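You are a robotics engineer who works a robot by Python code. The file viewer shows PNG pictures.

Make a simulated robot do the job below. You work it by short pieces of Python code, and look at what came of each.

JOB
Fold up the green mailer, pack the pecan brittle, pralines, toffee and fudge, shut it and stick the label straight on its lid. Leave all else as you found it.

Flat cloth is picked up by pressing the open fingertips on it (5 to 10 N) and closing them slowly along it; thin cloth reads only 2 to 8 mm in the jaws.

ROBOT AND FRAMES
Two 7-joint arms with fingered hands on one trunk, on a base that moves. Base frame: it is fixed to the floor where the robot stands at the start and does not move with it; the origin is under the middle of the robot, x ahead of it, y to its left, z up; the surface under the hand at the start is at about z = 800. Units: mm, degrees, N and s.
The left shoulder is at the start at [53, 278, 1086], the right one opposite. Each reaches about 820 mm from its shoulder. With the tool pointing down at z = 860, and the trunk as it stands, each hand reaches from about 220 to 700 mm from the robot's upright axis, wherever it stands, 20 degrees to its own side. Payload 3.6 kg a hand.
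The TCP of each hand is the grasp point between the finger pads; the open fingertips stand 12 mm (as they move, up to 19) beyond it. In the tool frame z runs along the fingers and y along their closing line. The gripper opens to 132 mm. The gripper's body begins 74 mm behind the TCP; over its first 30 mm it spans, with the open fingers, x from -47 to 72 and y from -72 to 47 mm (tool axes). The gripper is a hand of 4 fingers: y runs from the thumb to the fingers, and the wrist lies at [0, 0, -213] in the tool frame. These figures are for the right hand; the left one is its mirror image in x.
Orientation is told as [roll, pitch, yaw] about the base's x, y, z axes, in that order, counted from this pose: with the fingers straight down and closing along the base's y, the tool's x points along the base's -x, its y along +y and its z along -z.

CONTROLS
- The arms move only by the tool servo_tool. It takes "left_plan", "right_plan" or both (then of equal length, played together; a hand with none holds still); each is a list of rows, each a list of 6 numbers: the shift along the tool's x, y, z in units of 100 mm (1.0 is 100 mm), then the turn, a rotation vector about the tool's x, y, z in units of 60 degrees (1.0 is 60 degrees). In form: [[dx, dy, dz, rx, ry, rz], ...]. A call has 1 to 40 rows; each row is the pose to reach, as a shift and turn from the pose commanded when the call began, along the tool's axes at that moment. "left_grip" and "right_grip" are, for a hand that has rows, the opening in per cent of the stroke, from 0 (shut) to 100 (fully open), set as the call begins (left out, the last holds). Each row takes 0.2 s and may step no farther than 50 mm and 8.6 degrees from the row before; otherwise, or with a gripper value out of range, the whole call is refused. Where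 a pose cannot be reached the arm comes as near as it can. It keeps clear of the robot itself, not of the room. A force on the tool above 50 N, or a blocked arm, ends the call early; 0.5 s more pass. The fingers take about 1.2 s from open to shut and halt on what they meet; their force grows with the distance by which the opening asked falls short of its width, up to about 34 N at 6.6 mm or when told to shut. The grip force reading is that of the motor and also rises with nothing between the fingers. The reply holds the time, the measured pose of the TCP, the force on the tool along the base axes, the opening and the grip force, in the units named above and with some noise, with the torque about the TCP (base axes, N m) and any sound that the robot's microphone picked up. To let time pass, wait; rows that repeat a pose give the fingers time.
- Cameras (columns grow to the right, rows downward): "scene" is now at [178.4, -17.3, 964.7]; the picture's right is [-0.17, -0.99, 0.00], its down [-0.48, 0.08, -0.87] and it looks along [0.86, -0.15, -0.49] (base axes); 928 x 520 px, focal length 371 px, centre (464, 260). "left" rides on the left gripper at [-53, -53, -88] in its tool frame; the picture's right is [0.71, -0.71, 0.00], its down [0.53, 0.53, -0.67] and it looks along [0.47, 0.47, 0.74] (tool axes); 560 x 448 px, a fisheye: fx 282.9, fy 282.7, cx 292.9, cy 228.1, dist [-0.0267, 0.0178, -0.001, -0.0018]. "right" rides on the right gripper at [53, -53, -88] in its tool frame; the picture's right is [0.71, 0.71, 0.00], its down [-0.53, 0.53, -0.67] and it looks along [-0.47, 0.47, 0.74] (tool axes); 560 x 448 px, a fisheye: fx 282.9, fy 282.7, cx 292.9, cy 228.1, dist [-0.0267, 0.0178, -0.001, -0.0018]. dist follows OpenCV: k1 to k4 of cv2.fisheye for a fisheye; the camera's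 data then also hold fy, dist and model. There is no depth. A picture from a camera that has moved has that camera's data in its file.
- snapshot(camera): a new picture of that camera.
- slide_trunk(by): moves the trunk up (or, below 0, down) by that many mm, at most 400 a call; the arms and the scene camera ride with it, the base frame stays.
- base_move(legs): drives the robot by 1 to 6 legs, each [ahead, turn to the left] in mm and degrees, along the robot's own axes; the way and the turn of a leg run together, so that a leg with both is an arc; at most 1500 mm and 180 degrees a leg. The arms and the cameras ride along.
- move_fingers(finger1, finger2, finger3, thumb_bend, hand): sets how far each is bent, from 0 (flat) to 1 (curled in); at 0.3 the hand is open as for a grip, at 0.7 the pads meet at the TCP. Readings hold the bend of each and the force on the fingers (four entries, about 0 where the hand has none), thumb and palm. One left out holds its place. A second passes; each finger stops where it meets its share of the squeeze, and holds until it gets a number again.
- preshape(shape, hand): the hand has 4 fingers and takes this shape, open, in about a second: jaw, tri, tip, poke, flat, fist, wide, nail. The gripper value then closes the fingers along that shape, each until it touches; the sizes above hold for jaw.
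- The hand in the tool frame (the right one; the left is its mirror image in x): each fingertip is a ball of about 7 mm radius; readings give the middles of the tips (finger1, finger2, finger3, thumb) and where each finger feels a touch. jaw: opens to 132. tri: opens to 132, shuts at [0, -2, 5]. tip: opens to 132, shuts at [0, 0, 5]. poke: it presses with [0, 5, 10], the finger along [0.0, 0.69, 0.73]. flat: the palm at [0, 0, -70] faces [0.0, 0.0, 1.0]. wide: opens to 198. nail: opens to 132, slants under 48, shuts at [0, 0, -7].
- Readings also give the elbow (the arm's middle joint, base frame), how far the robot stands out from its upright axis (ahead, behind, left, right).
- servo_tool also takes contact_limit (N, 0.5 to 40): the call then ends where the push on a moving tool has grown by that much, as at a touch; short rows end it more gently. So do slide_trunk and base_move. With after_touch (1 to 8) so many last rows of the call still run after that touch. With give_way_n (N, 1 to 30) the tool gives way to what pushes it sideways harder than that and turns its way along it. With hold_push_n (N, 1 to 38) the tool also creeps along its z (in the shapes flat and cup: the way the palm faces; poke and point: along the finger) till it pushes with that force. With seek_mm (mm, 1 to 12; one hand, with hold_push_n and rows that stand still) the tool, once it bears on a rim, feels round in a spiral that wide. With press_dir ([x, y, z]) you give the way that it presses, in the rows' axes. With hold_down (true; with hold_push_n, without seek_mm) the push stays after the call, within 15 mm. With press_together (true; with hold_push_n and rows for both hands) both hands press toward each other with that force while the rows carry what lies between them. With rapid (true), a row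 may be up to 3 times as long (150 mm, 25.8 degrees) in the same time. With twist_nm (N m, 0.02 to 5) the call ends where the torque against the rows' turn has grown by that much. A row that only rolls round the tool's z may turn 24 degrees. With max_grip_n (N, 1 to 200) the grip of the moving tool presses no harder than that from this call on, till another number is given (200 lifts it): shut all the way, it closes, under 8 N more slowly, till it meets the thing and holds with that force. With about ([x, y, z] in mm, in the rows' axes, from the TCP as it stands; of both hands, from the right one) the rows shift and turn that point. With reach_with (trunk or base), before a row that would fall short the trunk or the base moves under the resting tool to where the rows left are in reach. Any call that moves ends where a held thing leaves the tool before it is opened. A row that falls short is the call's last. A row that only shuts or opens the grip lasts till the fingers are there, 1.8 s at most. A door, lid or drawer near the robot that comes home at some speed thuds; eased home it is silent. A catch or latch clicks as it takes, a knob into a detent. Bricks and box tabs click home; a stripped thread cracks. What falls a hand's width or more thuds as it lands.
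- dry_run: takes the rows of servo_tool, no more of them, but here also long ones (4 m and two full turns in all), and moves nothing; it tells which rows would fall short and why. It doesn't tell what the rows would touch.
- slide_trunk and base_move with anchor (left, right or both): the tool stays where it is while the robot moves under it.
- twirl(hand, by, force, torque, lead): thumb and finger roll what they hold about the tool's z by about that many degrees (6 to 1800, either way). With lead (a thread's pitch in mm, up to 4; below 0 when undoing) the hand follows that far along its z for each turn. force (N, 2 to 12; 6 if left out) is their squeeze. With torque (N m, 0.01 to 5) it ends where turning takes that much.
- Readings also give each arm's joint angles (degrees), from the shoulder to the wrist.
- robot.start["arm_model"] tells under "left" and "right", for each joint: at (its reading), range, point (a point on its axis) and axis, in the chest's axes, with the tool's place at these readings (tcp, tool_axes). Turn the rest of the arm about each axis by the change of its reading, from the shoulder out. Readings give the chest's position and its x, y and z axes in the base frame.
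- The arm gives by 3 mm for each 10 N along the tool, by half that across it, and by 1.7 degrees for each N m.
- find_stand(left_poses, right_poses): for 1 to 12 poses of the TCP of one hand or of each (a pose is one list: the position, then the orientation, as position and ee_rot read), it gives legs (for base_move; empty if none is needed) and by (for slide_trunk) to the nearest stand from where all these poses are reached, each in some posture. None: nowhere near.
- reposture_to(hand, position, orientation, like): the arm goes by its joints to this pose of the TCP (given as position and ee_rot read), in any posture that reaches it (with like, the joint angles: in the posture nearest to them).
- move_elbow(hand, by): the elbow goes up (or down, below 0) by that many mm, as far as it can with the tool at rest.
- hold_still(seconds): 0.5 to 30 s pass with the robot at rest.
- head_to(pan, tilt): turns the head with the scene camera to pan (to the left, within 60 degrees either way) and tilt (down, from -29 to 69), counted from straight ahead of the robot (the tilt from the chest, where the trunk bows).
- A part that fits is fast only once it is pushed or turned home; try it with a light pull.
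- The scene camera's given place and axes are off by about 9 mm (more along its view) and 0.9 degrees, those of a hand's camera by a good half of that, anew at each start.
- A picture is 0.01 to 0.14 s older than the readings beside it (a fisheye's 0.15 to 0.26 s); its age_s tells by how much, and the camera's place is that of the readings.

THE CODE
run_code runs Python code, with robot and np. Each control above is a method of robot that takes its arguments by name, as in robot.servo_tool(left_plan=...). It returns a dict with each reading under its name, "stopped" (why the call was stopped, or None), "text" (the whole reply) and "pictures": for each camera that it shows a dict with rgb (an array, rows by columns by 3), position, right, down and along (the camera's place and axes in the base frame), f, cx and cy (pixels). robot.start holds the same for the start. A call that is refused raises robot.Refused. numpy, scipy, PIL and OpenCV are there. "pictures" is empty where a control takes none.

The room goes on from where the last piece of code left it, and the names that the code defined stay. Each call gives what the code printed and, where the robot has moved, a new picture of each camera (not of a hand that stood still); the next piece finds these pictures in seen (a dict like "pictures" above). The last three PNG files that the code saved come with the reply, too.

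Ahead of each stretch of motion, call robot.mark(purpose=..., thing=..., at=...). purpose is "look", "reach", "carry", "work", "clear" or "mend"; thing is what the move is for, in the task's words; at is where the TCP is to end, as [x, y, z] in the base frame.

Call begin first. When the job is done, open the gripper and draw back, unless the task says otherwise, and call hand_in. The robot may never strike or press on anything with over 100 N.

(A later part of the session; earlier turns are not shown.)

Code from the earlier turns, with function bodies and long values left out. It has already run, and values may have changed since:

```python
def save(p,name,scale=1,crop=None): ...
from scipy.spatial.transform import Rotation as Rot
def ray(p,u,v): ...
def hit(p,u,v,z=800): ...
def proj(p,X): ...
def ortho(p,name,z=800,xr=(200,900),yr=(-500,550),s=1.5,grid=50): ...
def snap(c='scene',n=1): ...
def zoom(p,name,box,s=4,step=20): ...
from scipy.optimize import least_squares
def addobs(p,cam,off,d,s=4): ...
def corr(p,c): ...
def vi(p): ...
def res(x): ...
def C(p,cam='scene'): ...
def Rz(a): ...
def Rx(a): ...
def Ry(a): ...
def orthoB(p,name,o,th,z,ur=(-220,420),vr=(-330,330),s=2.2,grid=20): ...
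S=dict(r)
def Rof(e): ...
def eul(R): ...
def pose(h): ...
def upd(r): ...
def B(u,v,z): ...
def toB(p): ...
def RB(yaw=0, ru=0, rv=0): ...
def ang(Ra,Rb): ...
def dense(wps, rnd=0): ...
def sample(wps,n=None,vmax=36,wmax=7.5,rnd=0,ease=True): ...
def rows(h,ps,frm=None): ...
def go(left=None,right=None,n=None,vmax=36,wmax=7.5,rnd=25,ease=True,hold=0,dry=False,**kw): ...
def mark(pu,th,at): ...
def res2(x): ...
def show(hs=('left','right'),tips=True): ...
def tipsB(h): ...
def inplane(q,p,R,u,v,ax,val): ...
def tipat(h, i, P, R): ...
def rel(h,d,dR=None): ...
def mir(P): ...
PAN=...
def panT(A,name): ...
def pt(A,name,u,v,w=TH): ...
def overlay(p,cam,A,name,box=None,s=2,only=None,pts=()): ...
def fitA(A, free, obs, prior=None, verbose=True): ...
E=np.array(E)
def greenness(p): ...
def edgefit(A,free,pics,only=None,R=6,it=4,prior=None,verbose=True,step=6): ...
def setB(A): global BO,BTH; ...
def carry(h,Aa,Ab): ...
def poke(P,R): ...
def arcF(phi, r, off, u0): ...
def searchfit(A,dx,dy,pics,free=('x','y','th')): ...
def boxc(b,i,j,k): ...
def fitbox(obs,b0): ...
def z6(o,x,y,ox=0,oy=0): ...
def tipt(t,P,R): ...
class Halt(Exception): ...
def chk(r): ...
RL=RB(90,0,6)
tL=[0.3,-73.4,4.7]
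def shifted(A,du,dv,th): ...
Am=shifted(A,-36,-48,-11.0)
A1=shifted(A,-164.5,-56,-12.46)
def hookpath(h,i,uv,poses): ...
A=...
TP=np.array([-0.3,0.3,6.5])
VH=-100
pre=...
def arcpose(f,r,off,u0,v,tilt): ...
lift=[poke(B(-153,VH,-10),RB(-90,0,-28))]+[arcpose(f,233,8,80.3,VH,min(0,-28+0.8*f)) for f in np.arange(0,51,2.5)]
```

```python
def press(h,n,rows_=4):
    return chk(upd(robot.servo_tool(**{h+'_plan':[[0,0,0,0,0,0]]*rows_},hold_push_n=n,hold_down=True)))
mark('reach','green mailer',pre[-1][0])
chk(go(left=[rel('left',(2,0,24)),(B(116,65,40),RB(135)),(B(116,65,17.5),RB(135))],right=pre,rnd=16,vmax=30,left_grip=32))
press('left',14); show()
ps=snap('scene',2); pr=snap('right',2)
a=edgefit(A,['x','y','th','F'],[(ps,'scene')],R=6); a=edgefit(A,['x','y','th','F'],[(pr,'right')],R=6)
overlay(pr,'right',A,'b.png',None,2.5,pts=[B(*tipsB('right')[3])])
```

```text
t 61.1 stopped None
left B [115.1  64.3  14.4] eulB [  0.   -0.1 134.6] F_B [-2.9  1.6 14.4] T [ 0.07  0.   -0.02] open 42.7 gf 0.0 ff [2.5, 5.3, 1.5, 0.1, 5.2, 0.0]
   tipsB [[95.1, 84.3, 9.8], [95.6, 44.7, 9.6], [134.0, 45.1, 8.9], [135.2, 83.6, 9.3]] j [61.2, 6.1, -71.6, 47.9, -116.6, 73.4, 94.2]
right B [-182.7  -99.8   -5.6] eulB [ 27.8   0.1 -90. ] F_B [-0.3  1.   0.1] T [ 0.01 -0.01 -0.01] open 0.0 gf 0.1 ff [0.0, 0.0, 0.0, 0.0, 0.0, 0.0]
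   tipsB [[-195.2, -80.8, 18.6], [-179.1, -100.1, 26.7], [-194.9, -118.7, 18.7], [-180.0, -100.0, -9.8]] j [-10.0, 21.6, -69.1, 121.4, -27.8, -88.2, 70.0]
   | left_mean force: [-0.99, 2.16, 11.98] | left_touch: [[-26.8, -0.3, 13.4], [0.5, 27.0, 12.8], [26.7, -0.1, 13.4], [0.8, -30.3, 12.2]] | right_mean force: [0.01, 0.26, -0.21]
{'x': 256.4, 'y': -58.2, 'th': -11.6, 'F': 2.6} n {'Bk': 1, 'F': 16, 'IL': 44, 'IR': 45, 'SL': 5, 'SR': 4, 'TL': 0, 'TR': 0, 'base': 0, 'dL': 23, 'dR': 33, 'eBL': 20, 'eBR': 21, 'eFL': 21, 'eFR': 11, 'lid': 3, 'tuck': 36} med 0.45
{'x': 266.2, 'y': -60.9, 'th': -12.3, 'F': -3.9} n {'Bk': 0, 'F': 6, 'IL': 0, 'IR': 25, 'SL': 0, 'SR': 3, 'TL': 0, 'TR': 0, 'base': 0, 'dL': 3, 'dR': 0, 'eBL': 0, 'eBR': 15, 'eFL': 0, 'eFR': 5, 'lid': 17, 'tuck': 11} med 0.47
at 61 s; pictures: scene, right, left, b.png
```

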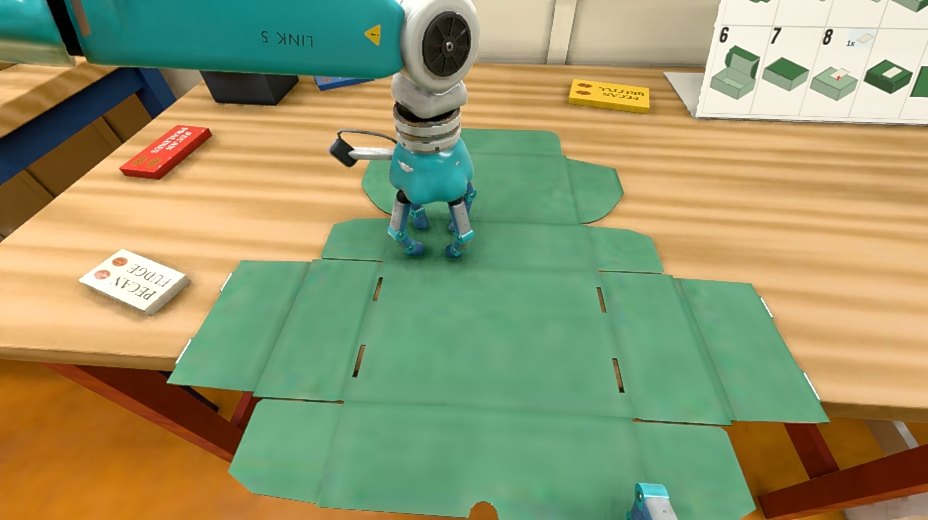

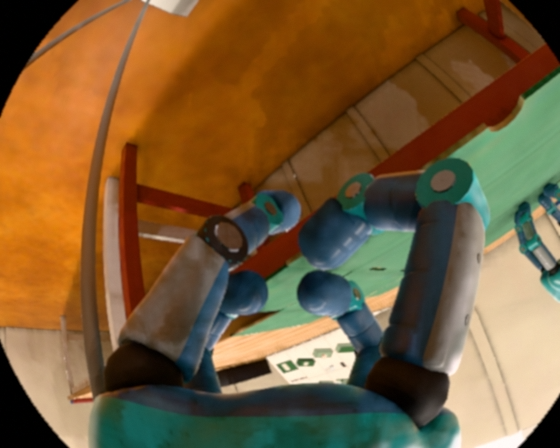

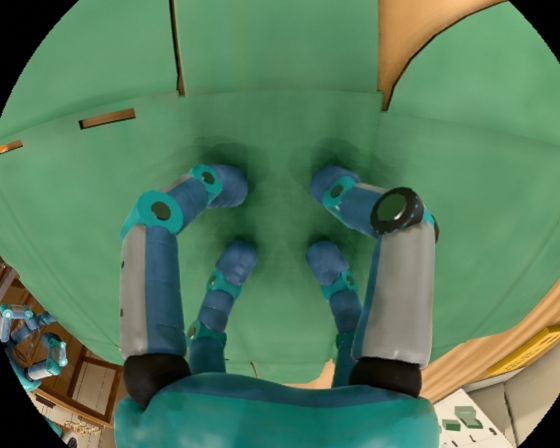

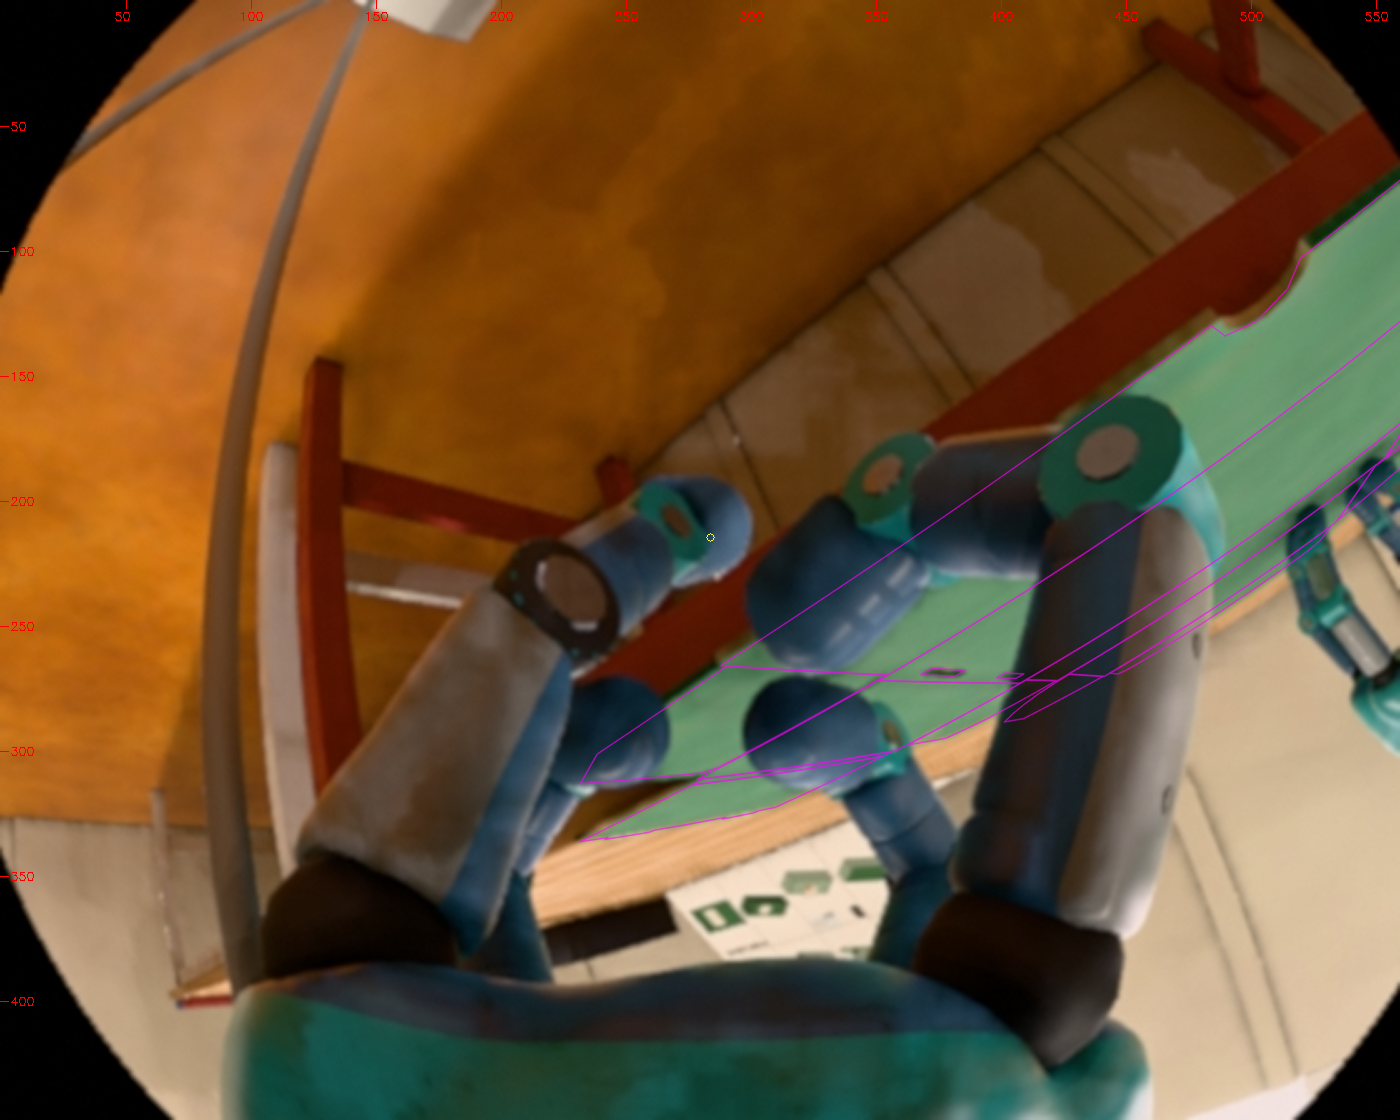

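```python
mark('work','green mailer',lift[-1][0])
seg=[poke(B(-153,VH,-11),RB(-90,0,-28))]+[arcpose(f,233,8,80.3,VH,min(0,-28+0.8*f)) for f in np.arange(0,20.1,2.5)]
chk(go(right=seg,vmax=13,rnd=4,hold=3)); show()
ps=snap('scene',2); pr=snap('right',2)
def tilted(A,f):  # base raised by f about the back crease, back wall flat
    a=dict(A); h=np.array([80.3,0,0.75]); o=np.array([A['x'],A['y'],800])+Rz(A['th'])@(h-Ry(f)@h)
    a.update(x=o[0],y=o[1],z=o[2],pitch=f,Bk=f); return a
overlay(ps,'scene',tilted(A,20),'a.png',(100,60,860,520),2.2)
overlay(pr,'right',tilted(A,20),'b.png',None,2.5)
```

```text
t 64.4 stopped None
left B [116.1  64.8  16.2] eulB [  0.2  -0.1 134.6] F_B [-0.1 -0.  13.5] T [-0.01  0.17  0.03] open 44.0 gf 0.1 ff [6.1, 4.6, 3.5, 0.0, 0.0, 0.0]
   tipsB [[96.1, 84.8, 11.7], [96.6, 45.2, 11.5], [135.0, 45.0, 10.6], [136.2, 84.1, 11.0]] j [61.2, 6.1, -71.5, 47.8, -116.3, 73.4, 93.9]
right B [-141.7 -100.3   80.5] eulB [ 11.7  -0.1 -89.6] F_B [-1.3 -0.1 -1. ] T [ 0.03 -0.   -0.01] open 0.0 gf 0.1 ff [0.1, 0.0, 0.0, 0.1, 1.7, 0.0]
   tipsB [[-147.1, -81.1, 107.1], [-129.3, -100.3, 110.5], [-146.5, -119.0, 107.3], [-140.3, -100.5, 75.7]] j [-3.5, 9.7, -50.6, 132.2, -6.8, -115.3, 50.6]
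   | left_mean force: [-0.74, 0.55, 14.11] | left_touch: [[-26.9, -0.2, 13.0], [-0.1, 26.7, 13.2], [28.0, 0.8, 13.2], -] | right_mean force: [-1.07, 0.05, -1.3] | right_touch: [-, -, -, [-0.2, -1.8, -4.3]]
at 64 s; pictures: scene, right, a.png, b.png
```

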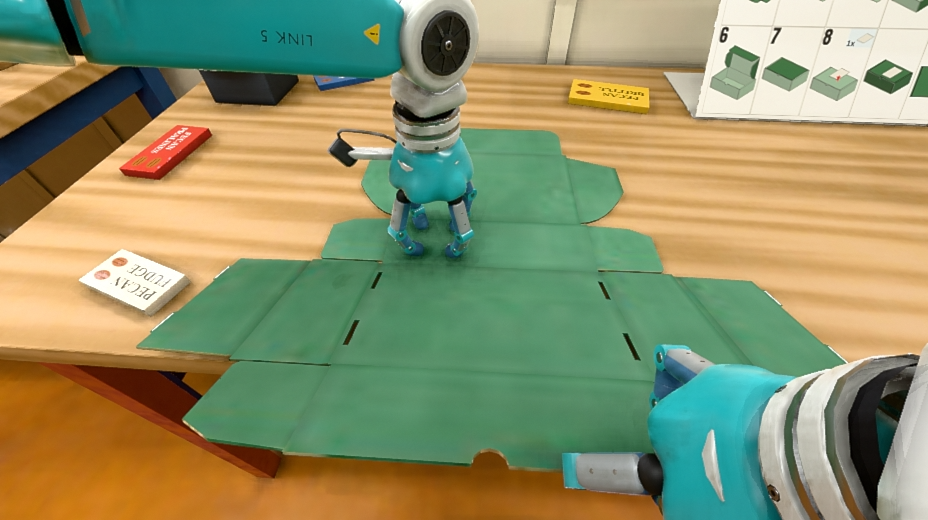

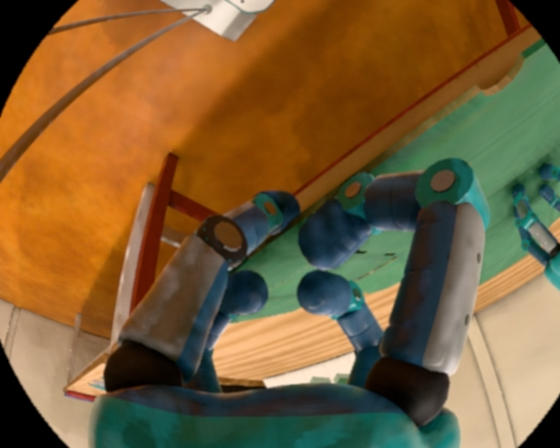

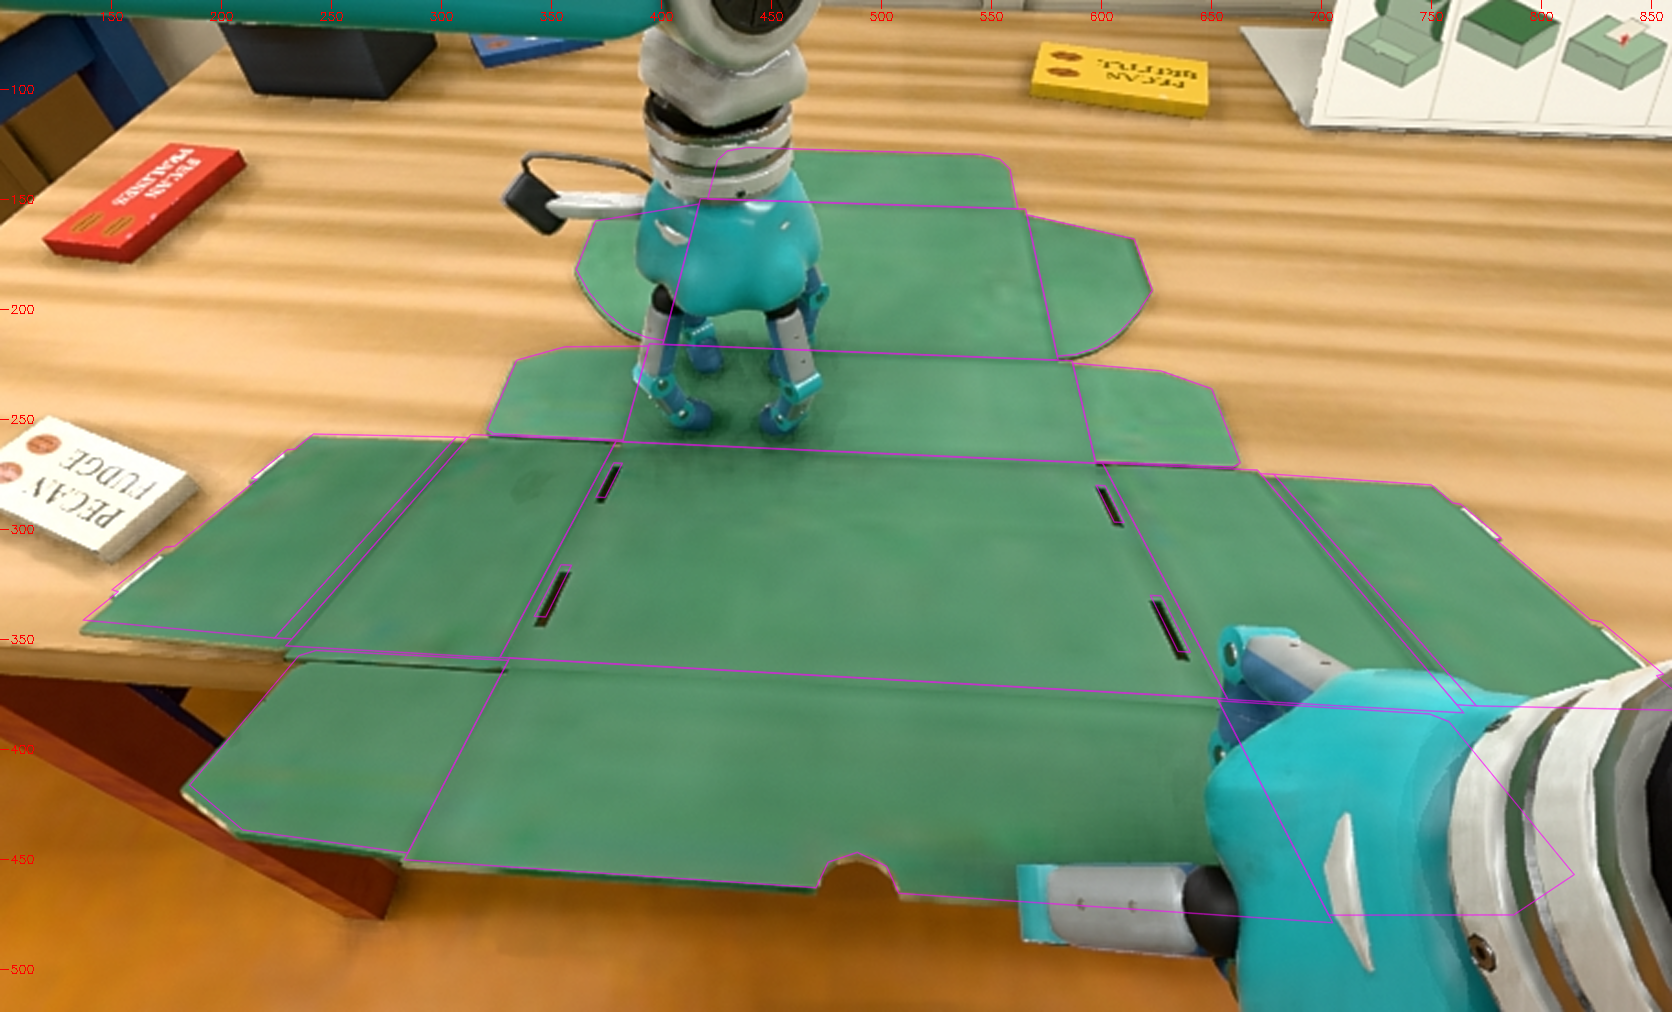

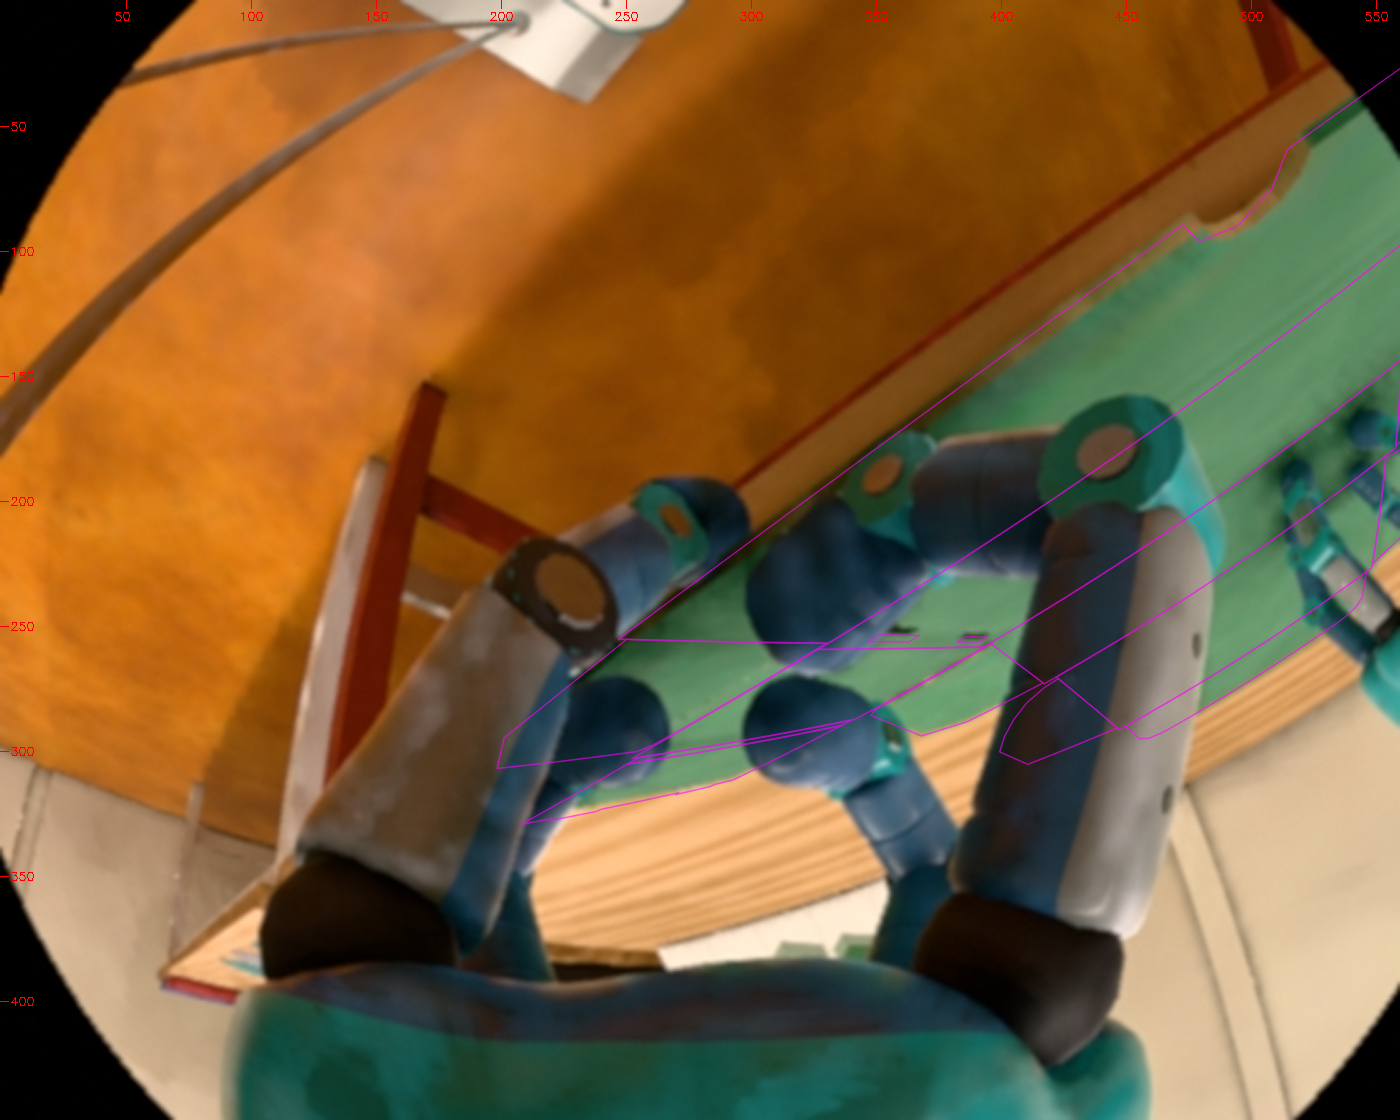

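```python
def armclear(h,a,pose_=None,only=None):
    p,R=pose_ or pose(h); w=p+R@np.array([0,0,-213.]); e=np.array(S[h+'_elbow'])
    caps=[(w,e,58),(w,p+R@np.array([0,0,-95.]),50)]
    best=(1e9,None)
    for k in (only or PAN):
        P=np.array(PAN[k][2]+PAN[k][2][:1],float); D=np.concatenate([np.linspace(x,y,8) for x,y in zip(P[:-1],P[1:])]); T=panT(a,k)
        W=np.c_[D,np.zeros(len(D))]@T[:3,:3].T+T[:3,3]
        for x,y,r in caps:
            t=np.clip((W-x)@(y-x)/((y-x)@(y-x)),0,1); d=np.linalg.norm(W-x-t[:,None]*(y-x),axis=1).min()-r
            if d<best[0]: best=(round(d),k)
    return best
print(toB(S['left_elbow']))
for f in (45,50,55,60,65):
    a=tilted(A,f-4); a['F']=12; print(f,armclear('left',a,only=['F','eFL','base','SL','IL']))
seg=[arcpose(f,232.5,8,80.3,VH,min(0,-28+0.8*f)) for f in np.arange(22.5,57.6,2.5)]
print(go(right=seg,dry=True,rnd=0))
```

```text
[-80.38 254.03 328.9 ]
45 (67, 'base')
50 (67, 'base')
55 (55, 'eFL')
60 (37, 'eFL')
65 (20, 'eFL')
right hand would fall short: row 1, 2, 3, 4, 5, 6, 7, 8 (row 1: the arm would meet the robot's body; short by 5.0 mm and 1.0 degrees; another posture of the arm reaches the last pose; with reach_with the robot looks for a place from which the rows are in reach)
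right fingertips at the last pose, as now bent (base frame): [[193.0, -127.0, 1026.0], [207.0, -150.0, 1026.0], [185.0, -165.0, 1026.0], [189.0, -146.0, 994.0]]
at 64 s; pictures: scene
```

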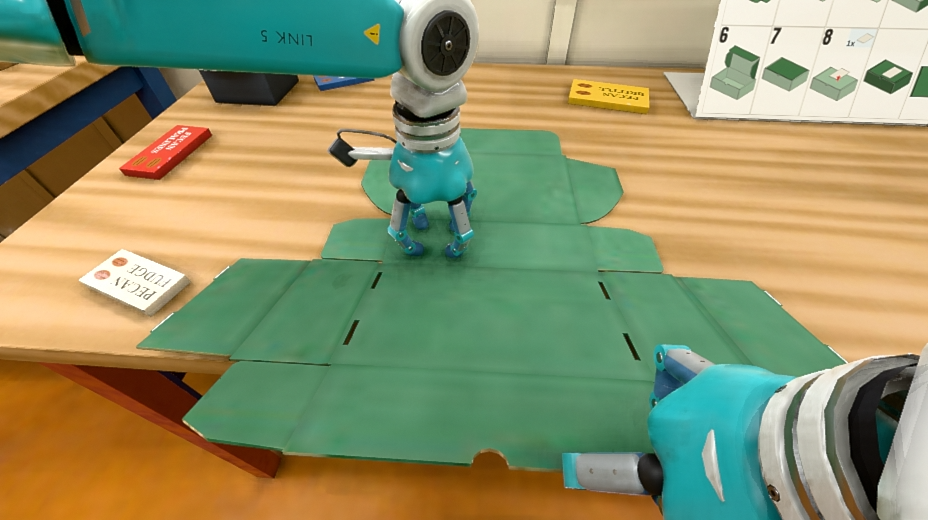

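```python
def arcpose(f,r,off,u0,v,tilt,ru=0): 
    a=arcF(f,r,off,u0); return poke(B(a[0],v,a[1]+0.75),RB(-90,ru,tilt))
for ru,k in [(6,0.8),(10,0.8),(10,0.6),(14,0.6)]:
    seg=[arcpose(f,232.5,8,80.3,VH,min(0,-12+k*(f-20)),min(ru,(f-20)*1.2)) for f in np.arange(22.5,60.1,2.5)]
    print(ru,k,go(right=seg,dry=True,rnd=0).split('\n')[0])
```

```text
6 0.8 right hand would fall short: row 2, 3, 4, 5, 6, 7, 8 (row 2: the arm would meet the robot's body; short by 3.0 mm and 1.0 degrees; another posture of the arm reaches the last pose; with reach_with the robot looks for a place from which the rows are in reach)
10 0.8 right hand would fall short: row 3, 4, 5, 6, 7, 8, 9 (row 3: the arm would meet the robot's body; short by 18.0 mm and 5.0 degrees; another posture of the arm reaches the last pose; with reach_with the robot looks for a place from which the rows are in reach)
10 0.6 right hand would fall short: row 3, 4, 5, 6, 7, 8, 9 (row 3: the arm would meet the robot's body; short by 18.0 mm and 4.0 degrees; another posture of the arm reaches the last pose; with reach_with the robot looks for a place from which the rows are in reach)
14 0.6 right hand would fall short: row 3, 4, 5, 6, 7, 8, 9 (row 3: the arm would meet the robot's body; short by 11.0 mm and 4.0 degrees; another posture of the arm reaches the last pose; with reach_with the robot looks for a place from which the rows are in reach)
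at 64 s; pictures: scene
```

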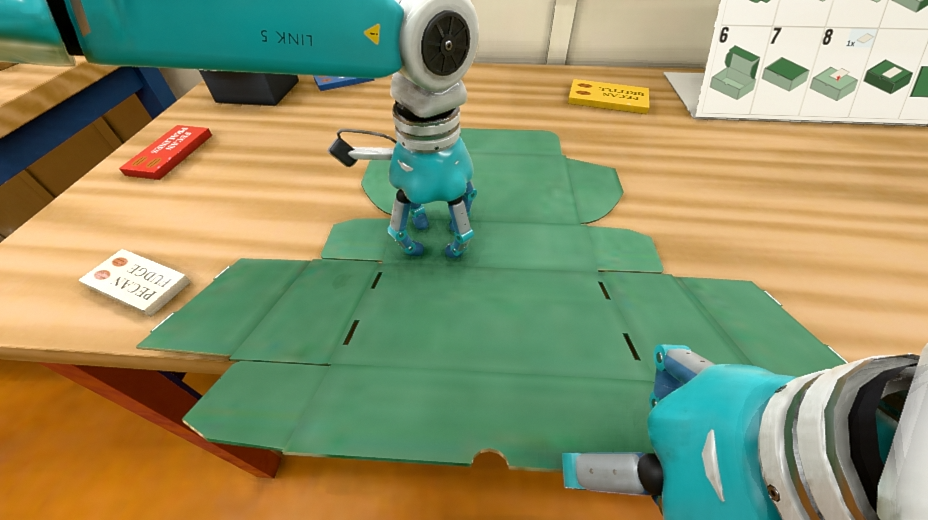

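```python
print(toB(S['right_elbow']),S['chest position'])
for ru,k in [(0,0.3),(0,0),(0,-0.3),(-6,0.3),(-6,0.8),(0,1.5)]:
    seg=[arcpose(f,232.5,8,80.3,VH,min(5,-12+k*(f-20)),np.sign(ru)*min(abs(ru),(f-20)*1.2)) for f in np.arange(22.5,60.1,2.5)]
    print(ru,k,go(right=seg,dry=True,rnd=0).split('\n')[0][:150])
```

```text
[-331.5  -314.53  160.9 ] [-102.1, 13.1, 1271.4]
0 0.3 right hand would fall short: row 2, 3, 4, 5, 6, 7, 8 (row 2: the arm would meet the robot's body; short by 22.0 mm and 2.0 degrees; another posture of
0 0 right hand would fall short: row 2, 3, 4, 5, 6, 7, 8 (row 2: the arm would meet the robot's body; short by 18.0 mm and 0.0 degrees; another posture of
0 -0.3 right hand would fall short: row 2, 3, 4, 5, 6, 7, 8 (row 2: the arm would meet the robot's body; short by 17.0 mm and 1.0 degrees; another posture of
-6 0.3 right hand would fall short: row 1, 2, 3, 4, 5, 6, 7, 8 (row 1: the arm would meet the robot's body; short by 3.0 mm and 1.0 degrees; another posture 
-6 0.8 right hand would fall short: row 2, 3, 4, 5, 6, 7, 8 (row 2: the arm would meet the robot's body; short by 14.0 mm and 4.0 degrees; another posture of
0 1.5 right hand would fall short: row 2, 3, 4, 5, 6, 7, 8, 9 (row 2: the arm would meet the robot's body; short by 10.0 mm and 3.0 degrees; another posture
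at 64 s; pictures: scene
```

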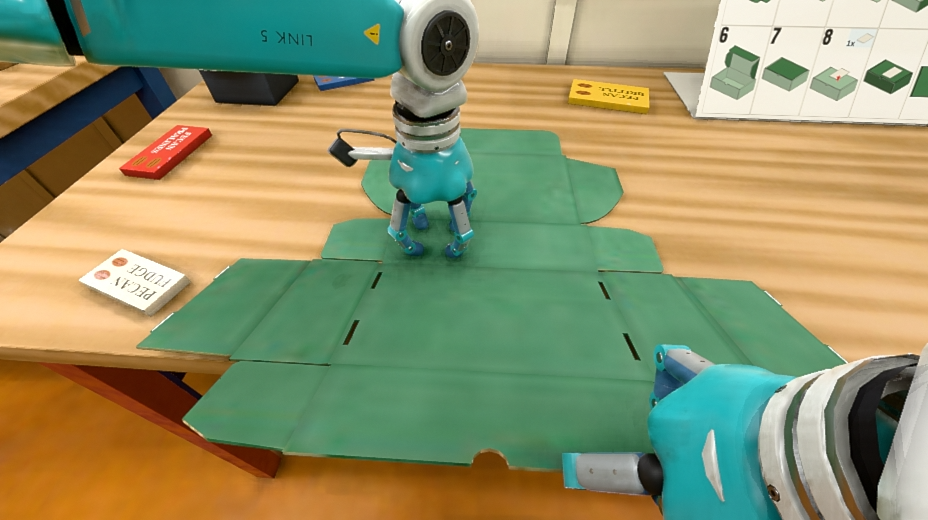

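```python
chk(upd(robot.move_elbow(hand='right',by=110))); show(); print(toB(S['right_elbow']))
seg=[arcpose(f,232.5,8,80.3,VH,min(0,-12+0.6*(f-20))) for f in np.arange(22.5,60.1,2.5)]
t=go(right=seg,dry=True,rnd=0); print(t)
```

```text
t 65.5 stopped None
left B [116.2  64.7  16.3] eulB [  0.2  -0.1 134.7] F_B [-0.1 -0.1 13.5] T [-0.02  0.09  0.06] open 42.3 gf 0.1 ff [5.4, 4.2, 2.7, 0.0, 1.9, 0.0]
   tipsB [[96.2, 84.7, 11.8], [96.8, 45.1, 11.6], [135.2, 45.0, 10.7], [136.3, 84.1, 11.1]] j [61.2, 6.0, -71.5, 47.5, -116.4, 73.2, 93.9]
right B [-141.7 -100.4   80.6] eulB [ 11.7  -0.1 -89.6] F_B [-1.6  0.2 -0.4] T [-0.02 -0.01  0.04] open 0.0 gf 0.1 ff [0.0, 0.1, 0.1, 0.0, 1.3, 0.0]
   tipsB [[-147.2, -81.3, 107.2], [-129.4, -100.4, 110.6], [-146.6, -119.2, 107.4], [-140.9, -100.9, 74.9]] j [-16.1, -2.3, -43.5, 131.5, -20.7, -110.5, 30.8]
   | left_touch: [[-27.0, 0.8, 13.2], [0.4, 26.1, 12.8], [28.6, 0.2, 13.0], [0.3, -30.0, 12.6]] | right_touch: [-, -, -, [0.3, -0.8, -3.3]] | right hand out of reach, approached as far as the arm can: row 1
[-396.82 -253.77  169.7 ]
right hand would fall short: row 2, 3, 4, 5, 6, 7, 8 (row 2: the arm would meet the robot's body; short by 19.0 mm and 3.0 degrees; another posture of the arm reaches the last pose; with reach_with the robot looks for a place from which the rows are in reach)
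right fingertips at the last pose, as now bent (base frame): [[201.0, -129.0, 1031.0], [216.0, -151.0, 1031.0], [193.0, -166.0, 1031.0], [197.0, -148.0, 998.0]]
at 65 s; pictures: scene
```

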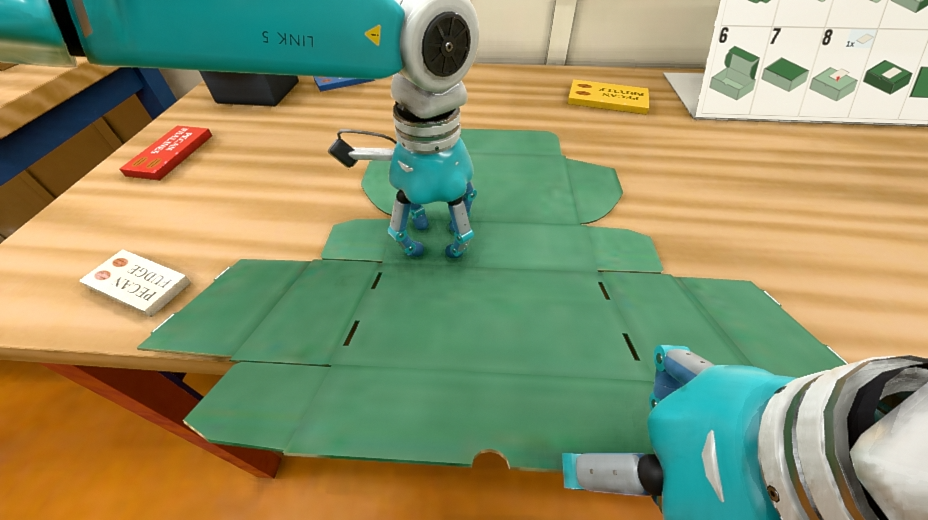

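```python
AM=robot.start['arm_model']
def chest(dz=0,dxy=(0,0)):
    return np.array(S['chest position'],float)+[dxy[0],dxy[1],dz],np.array(S['chest axes'],float).T
def fk(h,q,ch=None):
    m=AM[h]; Rm=np.eye(3); t=np.zeros(3); pts=[]
    for i in range(7):
        ax=np.array(m['axis'][i]); ax=ax/np.linalg.norm(ax); c=np.array(m['point'][i])
        pts.append(Rm@c+t)
        Ri=Rot.from_rotvec(ax*np.radians(q[i]-m['at'][i])).as_matrix()
        t=t+Rm@(c-Ri@c); Rm=Rm@Ri
    cp,cR=ch or chest()
    return cp+cR@(Rm@np.array(m['tcp'])+t), cR@Rm@np.array(m['tool_axes']).T, [cp+cR@x for x in pts]
for h in('left','right'):
    p,R,pts=fk(h,S[h+'_joint angles']); print(h,p-pose(h)[0],ang(R,pose(h)[1]),pts[3]-S[h+'_elbow'])
def ik(h,P,R,q0,fix=None,ch=None):
    rg=np.array(AM[h]['range'])
    def f(q):
        p,Rr,_=fk(h,q,ch); o=np.r_[p-P,3*np.degrees(Rot.from_matrix(R.T@Rr).as_rotvec()),0.002*(q-q0)]
        return np.r_[o,(q[fix[0]]-fix[1])] if fix else o
    s=least_squares(f,np.clip(q0,rg[:,0]+.1,rg[:,1]-.1),bounds=(rg[:,0],rg[:,1]),max_nfev=60)
    return s.x,np.linalg.norm(s.fun[:6])
def manifold(h,P,R,q0,j=1,vals=range(-20,120,15),ch=None):
    q=np.array(q0,float)
    for v in vals:
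        q,e=ik(h,P,R,q,(j,v),ch); print(q.round(0),'err',round(e,1),'elbowB',toB(fk(h,q,ch)[2][3]).round(0))
manifold('right',*pose('right'),S['right_joint angles'],vals=range(-10,100,12))
print(); manifold('right',*arcpose(35,232.5,8,80.3,VH,-3),S['right_joint angles'],vals=range(-10,100,12))
print(); manifold('right',*arcpose(60,232.5,8,80.3,VH,0),S['right_joint angles'],vals=range(-10,100,12))
```

```text
left [-2.01 -0.04  0.57] 0.09473101906946126 [-4.03  1.28  0.13]
right [-1.    0.75  0.67] 0.13527263052696858 [-2.87  1.37 -1.71]
[ -23.  -10.  -40.  131.  -28. -106.   20.] err 0.0 elbowB [-430. -212.  183.]
[ -12.    2.  -45.  132.  -16. -113.   37.] err 0.0 elbowB [-378. -275.  163.]
[   1.   14.  -53.  132.   -1. -115.   58.] err 1.1 elbowB [-306. -333.  165.]
[  22.   26.  -69.  133.   19. -111.   87.] err 0.0 elbowB [-192. -378.  207.]
[ 48.  32. -90. 133.  34. -97. 113.] err 2.1 elbowB [ -82. -374.  295.]
[ 48.  33. -90. 134.  34. -96. 113.] err 5.8 elbowB [ -82. -381.  298.]
[ 48.  34. -90. 135.  34. -94. 113.] err 9.6 elbowB [ -83. -387.  301.]
[ 48.  36. -90. 135.  34. -92. 112.] err 13.4 elbowB [ -84. -394.  304.]
[ 48.  37. -90. 136.  34. -91. 112.] err 17.2 elbowB [ -85. -400.  307.]
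[ 48.  38. -90. 136.  34. -89. 111.] err 21.1 elbowB [ -86. -407.  310.]

[ -19.  -23.  -34.  132.  -35. -115.    7.] err 18.7 elbowB [-399. -149.  197.]
[ -19.  -23.  -34.  132.  -35. -115.    7.] err 18.7 elbowB [-399. -149.  197.]
[ -17.  -17.  -36.  134.  -29. -115.   13.] err 26.6 elbowB [-396. -179.  184.]
[  34.   27.  -60.  132.   44. -115.   92.] err 0.2 elbowB [-131. -370.  243.]
[ 67.  37. -90. 133.  60. -84. 116.] err 0.4 elbowB [ -27. -368.  396.]
[ 67.  38. -90. 134.  60. -83. 115.] err 4.0 elbowB [ -28. -374.  398.]
[ 67.  39. -90. 134.  60. -81. 115.] err 7.7 elbowB [ -30. -381.  400.]
[ 67.  41. -90. 135.  60. -80. 114.] err 11.4 elbowB [ -32. -387.  402.]
[ 67.  42. -90. 135.  59. -79. 113.] err 15.2 elbowB [ -34. -394.  404.]
[ 67.  43. -90. 136.  59. -78. 112.] err 18.9 elbowB [ -36. -400.  405.]

[  -4.  -23.  -27.  132.  -32. -115.    7.] err 66.3 elbowB [-334. -149.  190.]
[  -4.  -23.  -27.  132.  -32. -115.    7.] err 66.3 elbowB [-334. -149.  190.]
[  -4.  -23.  -27.  132.  -32. -115.    7.] err 66.3 elbowB [-334. -149.  190.]
[  -4.  -23.  -27.  132.  -32. -115.    7.] err 66.3 elbowB [-334. -149.  190.]
[  -4.  -23.  -27.  132.  -32. -115.    7.] err 66.3 elbowB [-334. -149.  190.]
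[  -4.  -23.  -27.  132.  -32. -115.    7.] err 66.3 elbowB [-334. -149.  190.]
[ 85.  46. -90. 126.  83. -72. 101.] err 5.0 elbowB [ -18. -383.  503.]
[ 85.  47. -90. 126.  83. -71. 101.] err 8.4 elbowB [ -20. -389.  504.]
[ 85.  48. -90. 127.  82. -71. 100.] err 11.8 elbowB [ -22. -394.  505.]
[ 85.  49. -90. 127.  82. -70. 100.] err 15.2 elbowB [ -25. -399.  506.]
at 65 s; pictures: none, as the robot has not moved
```

```python
q0=np.array(S['right_joint angles'],float)
def dev(q0,q1,h='right'):
    out=[]
    for t in np.linspace(0,1,9):
        p,R,_=fk(h,q0+(q1-q0)*t); out.append(toB(p+R@TP))
    return np.array(out)
for f,tilt in [(20,-12),(20,-18),(22,-14),(25,-12),(30,-10)]:
  P,R=arcpose(f,233,8,80.3,VH,tilt)
  for j1 in (15,30,45):
    q1,e=ik('right',P,R,[30,28,-75,133,25,-108,95],(0,j1))
    D=dev(q0,q1); r=np.hypot(80.3-D[:,0],D[:,2]); a=np.degrees(np.arctan2(D[:,2],80.3-D[:,0]))
    print(f,tilt,q1.round(0),round(e,1),'dr',(r-r[0]).round(0),'dv',(D[:,1]-D[0,1]).round(0)[4],'a',a.round(0)[[0,4,8]])
```

```text
20 -12 [  15.   23.  -64.  133.   12. -113.   79.] 0.0 dr [ 0. -2. -2. -1. -0.  1.  1.  1. -1.] dv 28.0 a [19. 21. 18.]
20 -12 [  30.   29.  -76.  133.   24. -108.   97.] 0.0 dr [ 0. -4. -3. -0.  3.  5.  6.  4. -1.] dv 55.0 a [19. 23. 18.]
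20 -12 [  45.   31.  -88.  133.   32. -100.  112.] 0.0 dr [ 0. -5. -2.  6. 13. 17. 16. 10. -1.] dv 89.0 a [19. 25. 18.]
20 -18 [  15.   24.  -69.  134.    4. -112.   81.] 0.0 dr [ 0. -2. -2. -1.  0.  1.  2.  1. -1.] dv 28.0 a [19. 21. 18.]
20 -18 [  30.   28.  -81.  134.   16. -109.   99.] 0.0 dr [ 0. -3. -2.  2.  5.  8.  8.  5. -1.] dv 55.0 a [19. 24. 18.]
20 -18 [  45.   29.  -93.  134.   25. -103.  115.] 0.0 dr [ 0. -4.  1.  9. 17. 21. 19. 12. -1.] dv 89.0 a [19. 26. 18.]
22 -14 [  15.   23.  -64.  134.   10. -114.   78.] 0.0 dr [ 0. -2. -2. -1. -0.  1.  1.  1. -1.] dv 26.0 a [19. 22. 20.]
22 -14 [  30.   28.  -76.  134.   22. -110.   97.] 0.0 dr [ 0. -4. -3.  0.  4.  6.  6.  4. -1.] dv 53.0 a [19. 24. 20.]
22 -14 [  45.   30.  -88.  134.   31. -102.  112.] 0.0 dr [ 0. -5. -1.  6. 13. 17. 16. 10. -1.] dv 86.0 a [19. 26. 20.]
25 -12 [  17.   23.  -63.  135.   16. -115.   80.] 3.5 dr [ 0. -2. -3. -2. -1. -0.  0. -0. -1.] dv 27.0 a [19. 23. 23.]
25 -12 [  30.   28.  -72.  135.   26. -111.   95.] 0.0 dr [ 0. -4. -3. -1.  2.  4.  5.  3. -0.] dv 50.0 a [19. 25. 23.]
25 -12 [  45.   31.  -84.  135.   35. -103.  110.] 0.0 dr [ 0. -6. -3.  4. 10. 14. 13.  8. -0.] dv 82.0 a [19. 27. 23.]
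30 -10 [  23.   25.  -61.  136.   25. -115.   84.] 7.5 dr [ 0. -4. -5. -5. -4. -2. -2. -2. -3.] dv 31.0 a [19. 25. 28.]
30 -10 [  30.   27.  -66.  135.   31. -115.   92.] 0.0 dr [ 0. -4. -4. -3. -0.  2.  2.  2. -0.] dv 45.0 a [19. 26. 28.]
30 -10 [  45.   32.  -78.  136.   40. -105.  107.] 0.0 dr [ 0. -7. -5.  0.  6.  9.  9.  5. -0.] dv 75.0 a [19. 28. 28.]
at 65 s; pictures: none, as the robot has not moved
```

```python
P,R=arcpose(22,232.5,8,80.3,VH,-14)
q1,e=ik('right',P,R,[20,25,-68,133,15,-112,85],(0,18)); print(q1,e)
r=upd(robot.reposture_to(hand='right',position=P.tolist(),orientation=eul(R).tolist(),like=q1.tolist())); show(); print(toB(S['right_elbow']))
seg=[arcpose(f,232.5,8,80.3,VH,min(0,-14+0.6*(f-22))) for f in np.arange(25,60.1,2.5)]
t=go(right=seg,dry=True,rnd=0); print(t)
```

```text
[  18.     23.95  -66.62  133.84   12.81 -113.68   82.16] 8.242584874311395e-06
t 67.8 stopped None
left B [116.4  64.6  16.4] eulB [  0.3  -0.2 134.7] F_B [-0.2 -0.6 13.9] T [0.16 0.19 0.02] open 42.2 gf 0.0 ff [9.2, 2.0, 1.0, 0.1, 1.5, 0.0]
   tipsB [[96.4, 84.6, 11.9], [95.8, 44.6, 11.7], [135.4, 44.8, 10.7], [136.5, 83.9, 11.2]] j [61.3, 5.9, -71.4, 47.3, -116.2, 73.4, 93.7]
right B [-140.7  -99.7   86.7] eulB [ 14.1   0.  -89.7] F_B [-1.1  0.2 -0.2] T [ 0.   -0.02  0.01] open 0.0 gf 0.1 ff [0.1, 0.0, 0.1, 0.1, 1.4, 0.0]
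   tipsB [[-147.2, -80.7, 113.1], [-129.6, -99.9, 117.2], [-146.6, -118.6, 113.2], [-140.7, -99.3, 81.3]] j [16.9, 23.4, -66.2, 134.2, 11.6, -114.2, 80.9]
   | left_touch: [[-26.4, 0.1, 13.6], [0.1, 27.7, 12.8], [27.5, -0.7, 12.7], [-0.4, -29.5, 13.1]] | right_touch: [-, -, -, [0.4, -0.4, -2.8]]
[-218.04 -370.56  190.9 ]
every row is in reach
right fingertips at the last pose, as now bent (base frame): [[201.0, -130.0, 1031.0], [216.0, -152.0, 1031.0], [193.0, -167.0, 1031.0], [196.0, -148.0, 998.0]]
at 68 s; pictures: scene, right
```

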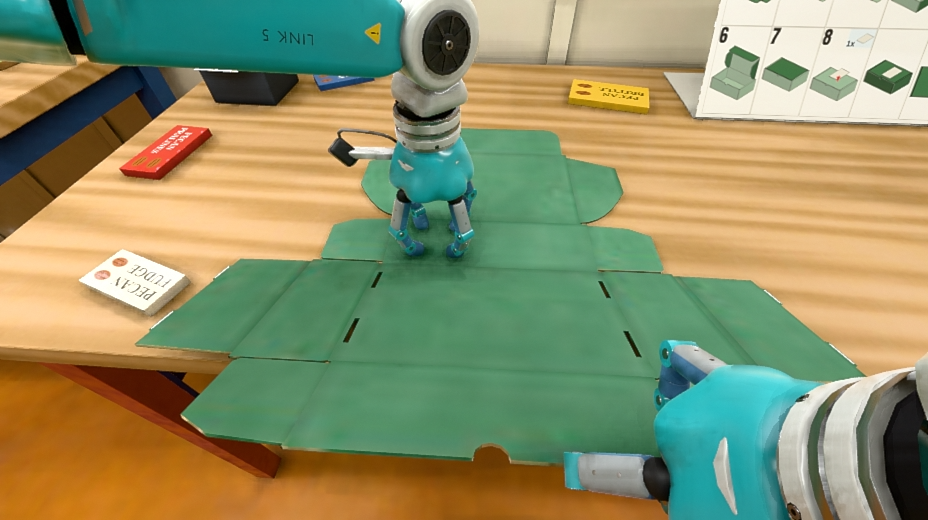

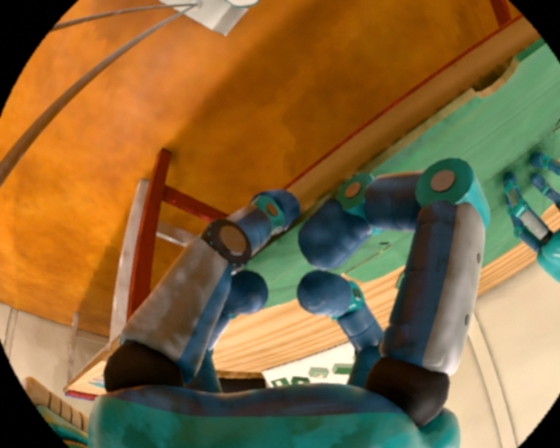

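```python
seg=[arcpose(f,231.5,8,80.3,VH,min(0,-14+0.6*(f-22))) for f in np.arange(25,60.1,2.5)]
mark('work','green mailer',seg[-1][0])
chk(go(right=seg,vmax=12,rnd=0,hold=3)); show(); print(toB(S['right_elbow']))
ps=snap('scene',2); pl=snap('left',2)
a=tilted(A,56); a['F']=12
overlay(ps,'scene',a,'a.png',None,1.8)
overlay(pl,'left',a,'b.png',None,2.5)
```

```text
t 71.9 stopped None
left B [115.8  64.9  17.8] eulB [  0.2  -0.2 134.6] F_B [-1.2 -0.1 13.3] T [0.09 0.13 0.01] open 42.4 gf 0.0 ff [8.7, 0.7, 4.1, 0.0, 0.0, 0.0]
   tipsB [[95.8, 84.9, 13.3], [96.6, 45.8, 13.6], [135.1, 45.8, 12.1], [135.9, 84.1, 12.6]] j [61.4, 5.9, -71.4, 47.4, -116.2, 73.5, 93.8]
right B [-42.3 -99.5 203.8] eulB [  0.1   0.  -90. ] F_B [-0.8  0.3 -0.2] T [0.04 0.04 0.  ] open 0.0 gf 0.1 ff [0.0, 0.1, 0.0, 0.1, 1.2, 0.0]
   tipsB [[-42.1, -80.4, 231.0], [-24.1, -99.7, 230.7], [-41.7, -118.3, 231.0], [-42.7, -99.1, 198.9]] j [55.5, 35.8, -57.7, 124.6, 70.1, -105.7, 94.5]
   | left_mean force: [-0.45, -0.41, 13.89] | left_touch: [[-27.1, -0.2, 13.3], [-0.2, 25.4, 13.3], [26.4, 0.9, 13.2], -] | right_mean force: [-1.1, 0.22, -0.82] | right_touch: [-, -, -, [0.7, 4.6, 2.7]]
[ -47.88 -384.17  350.1 ]
at 72 s; pictures: scene, right, a.png, b.png
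```

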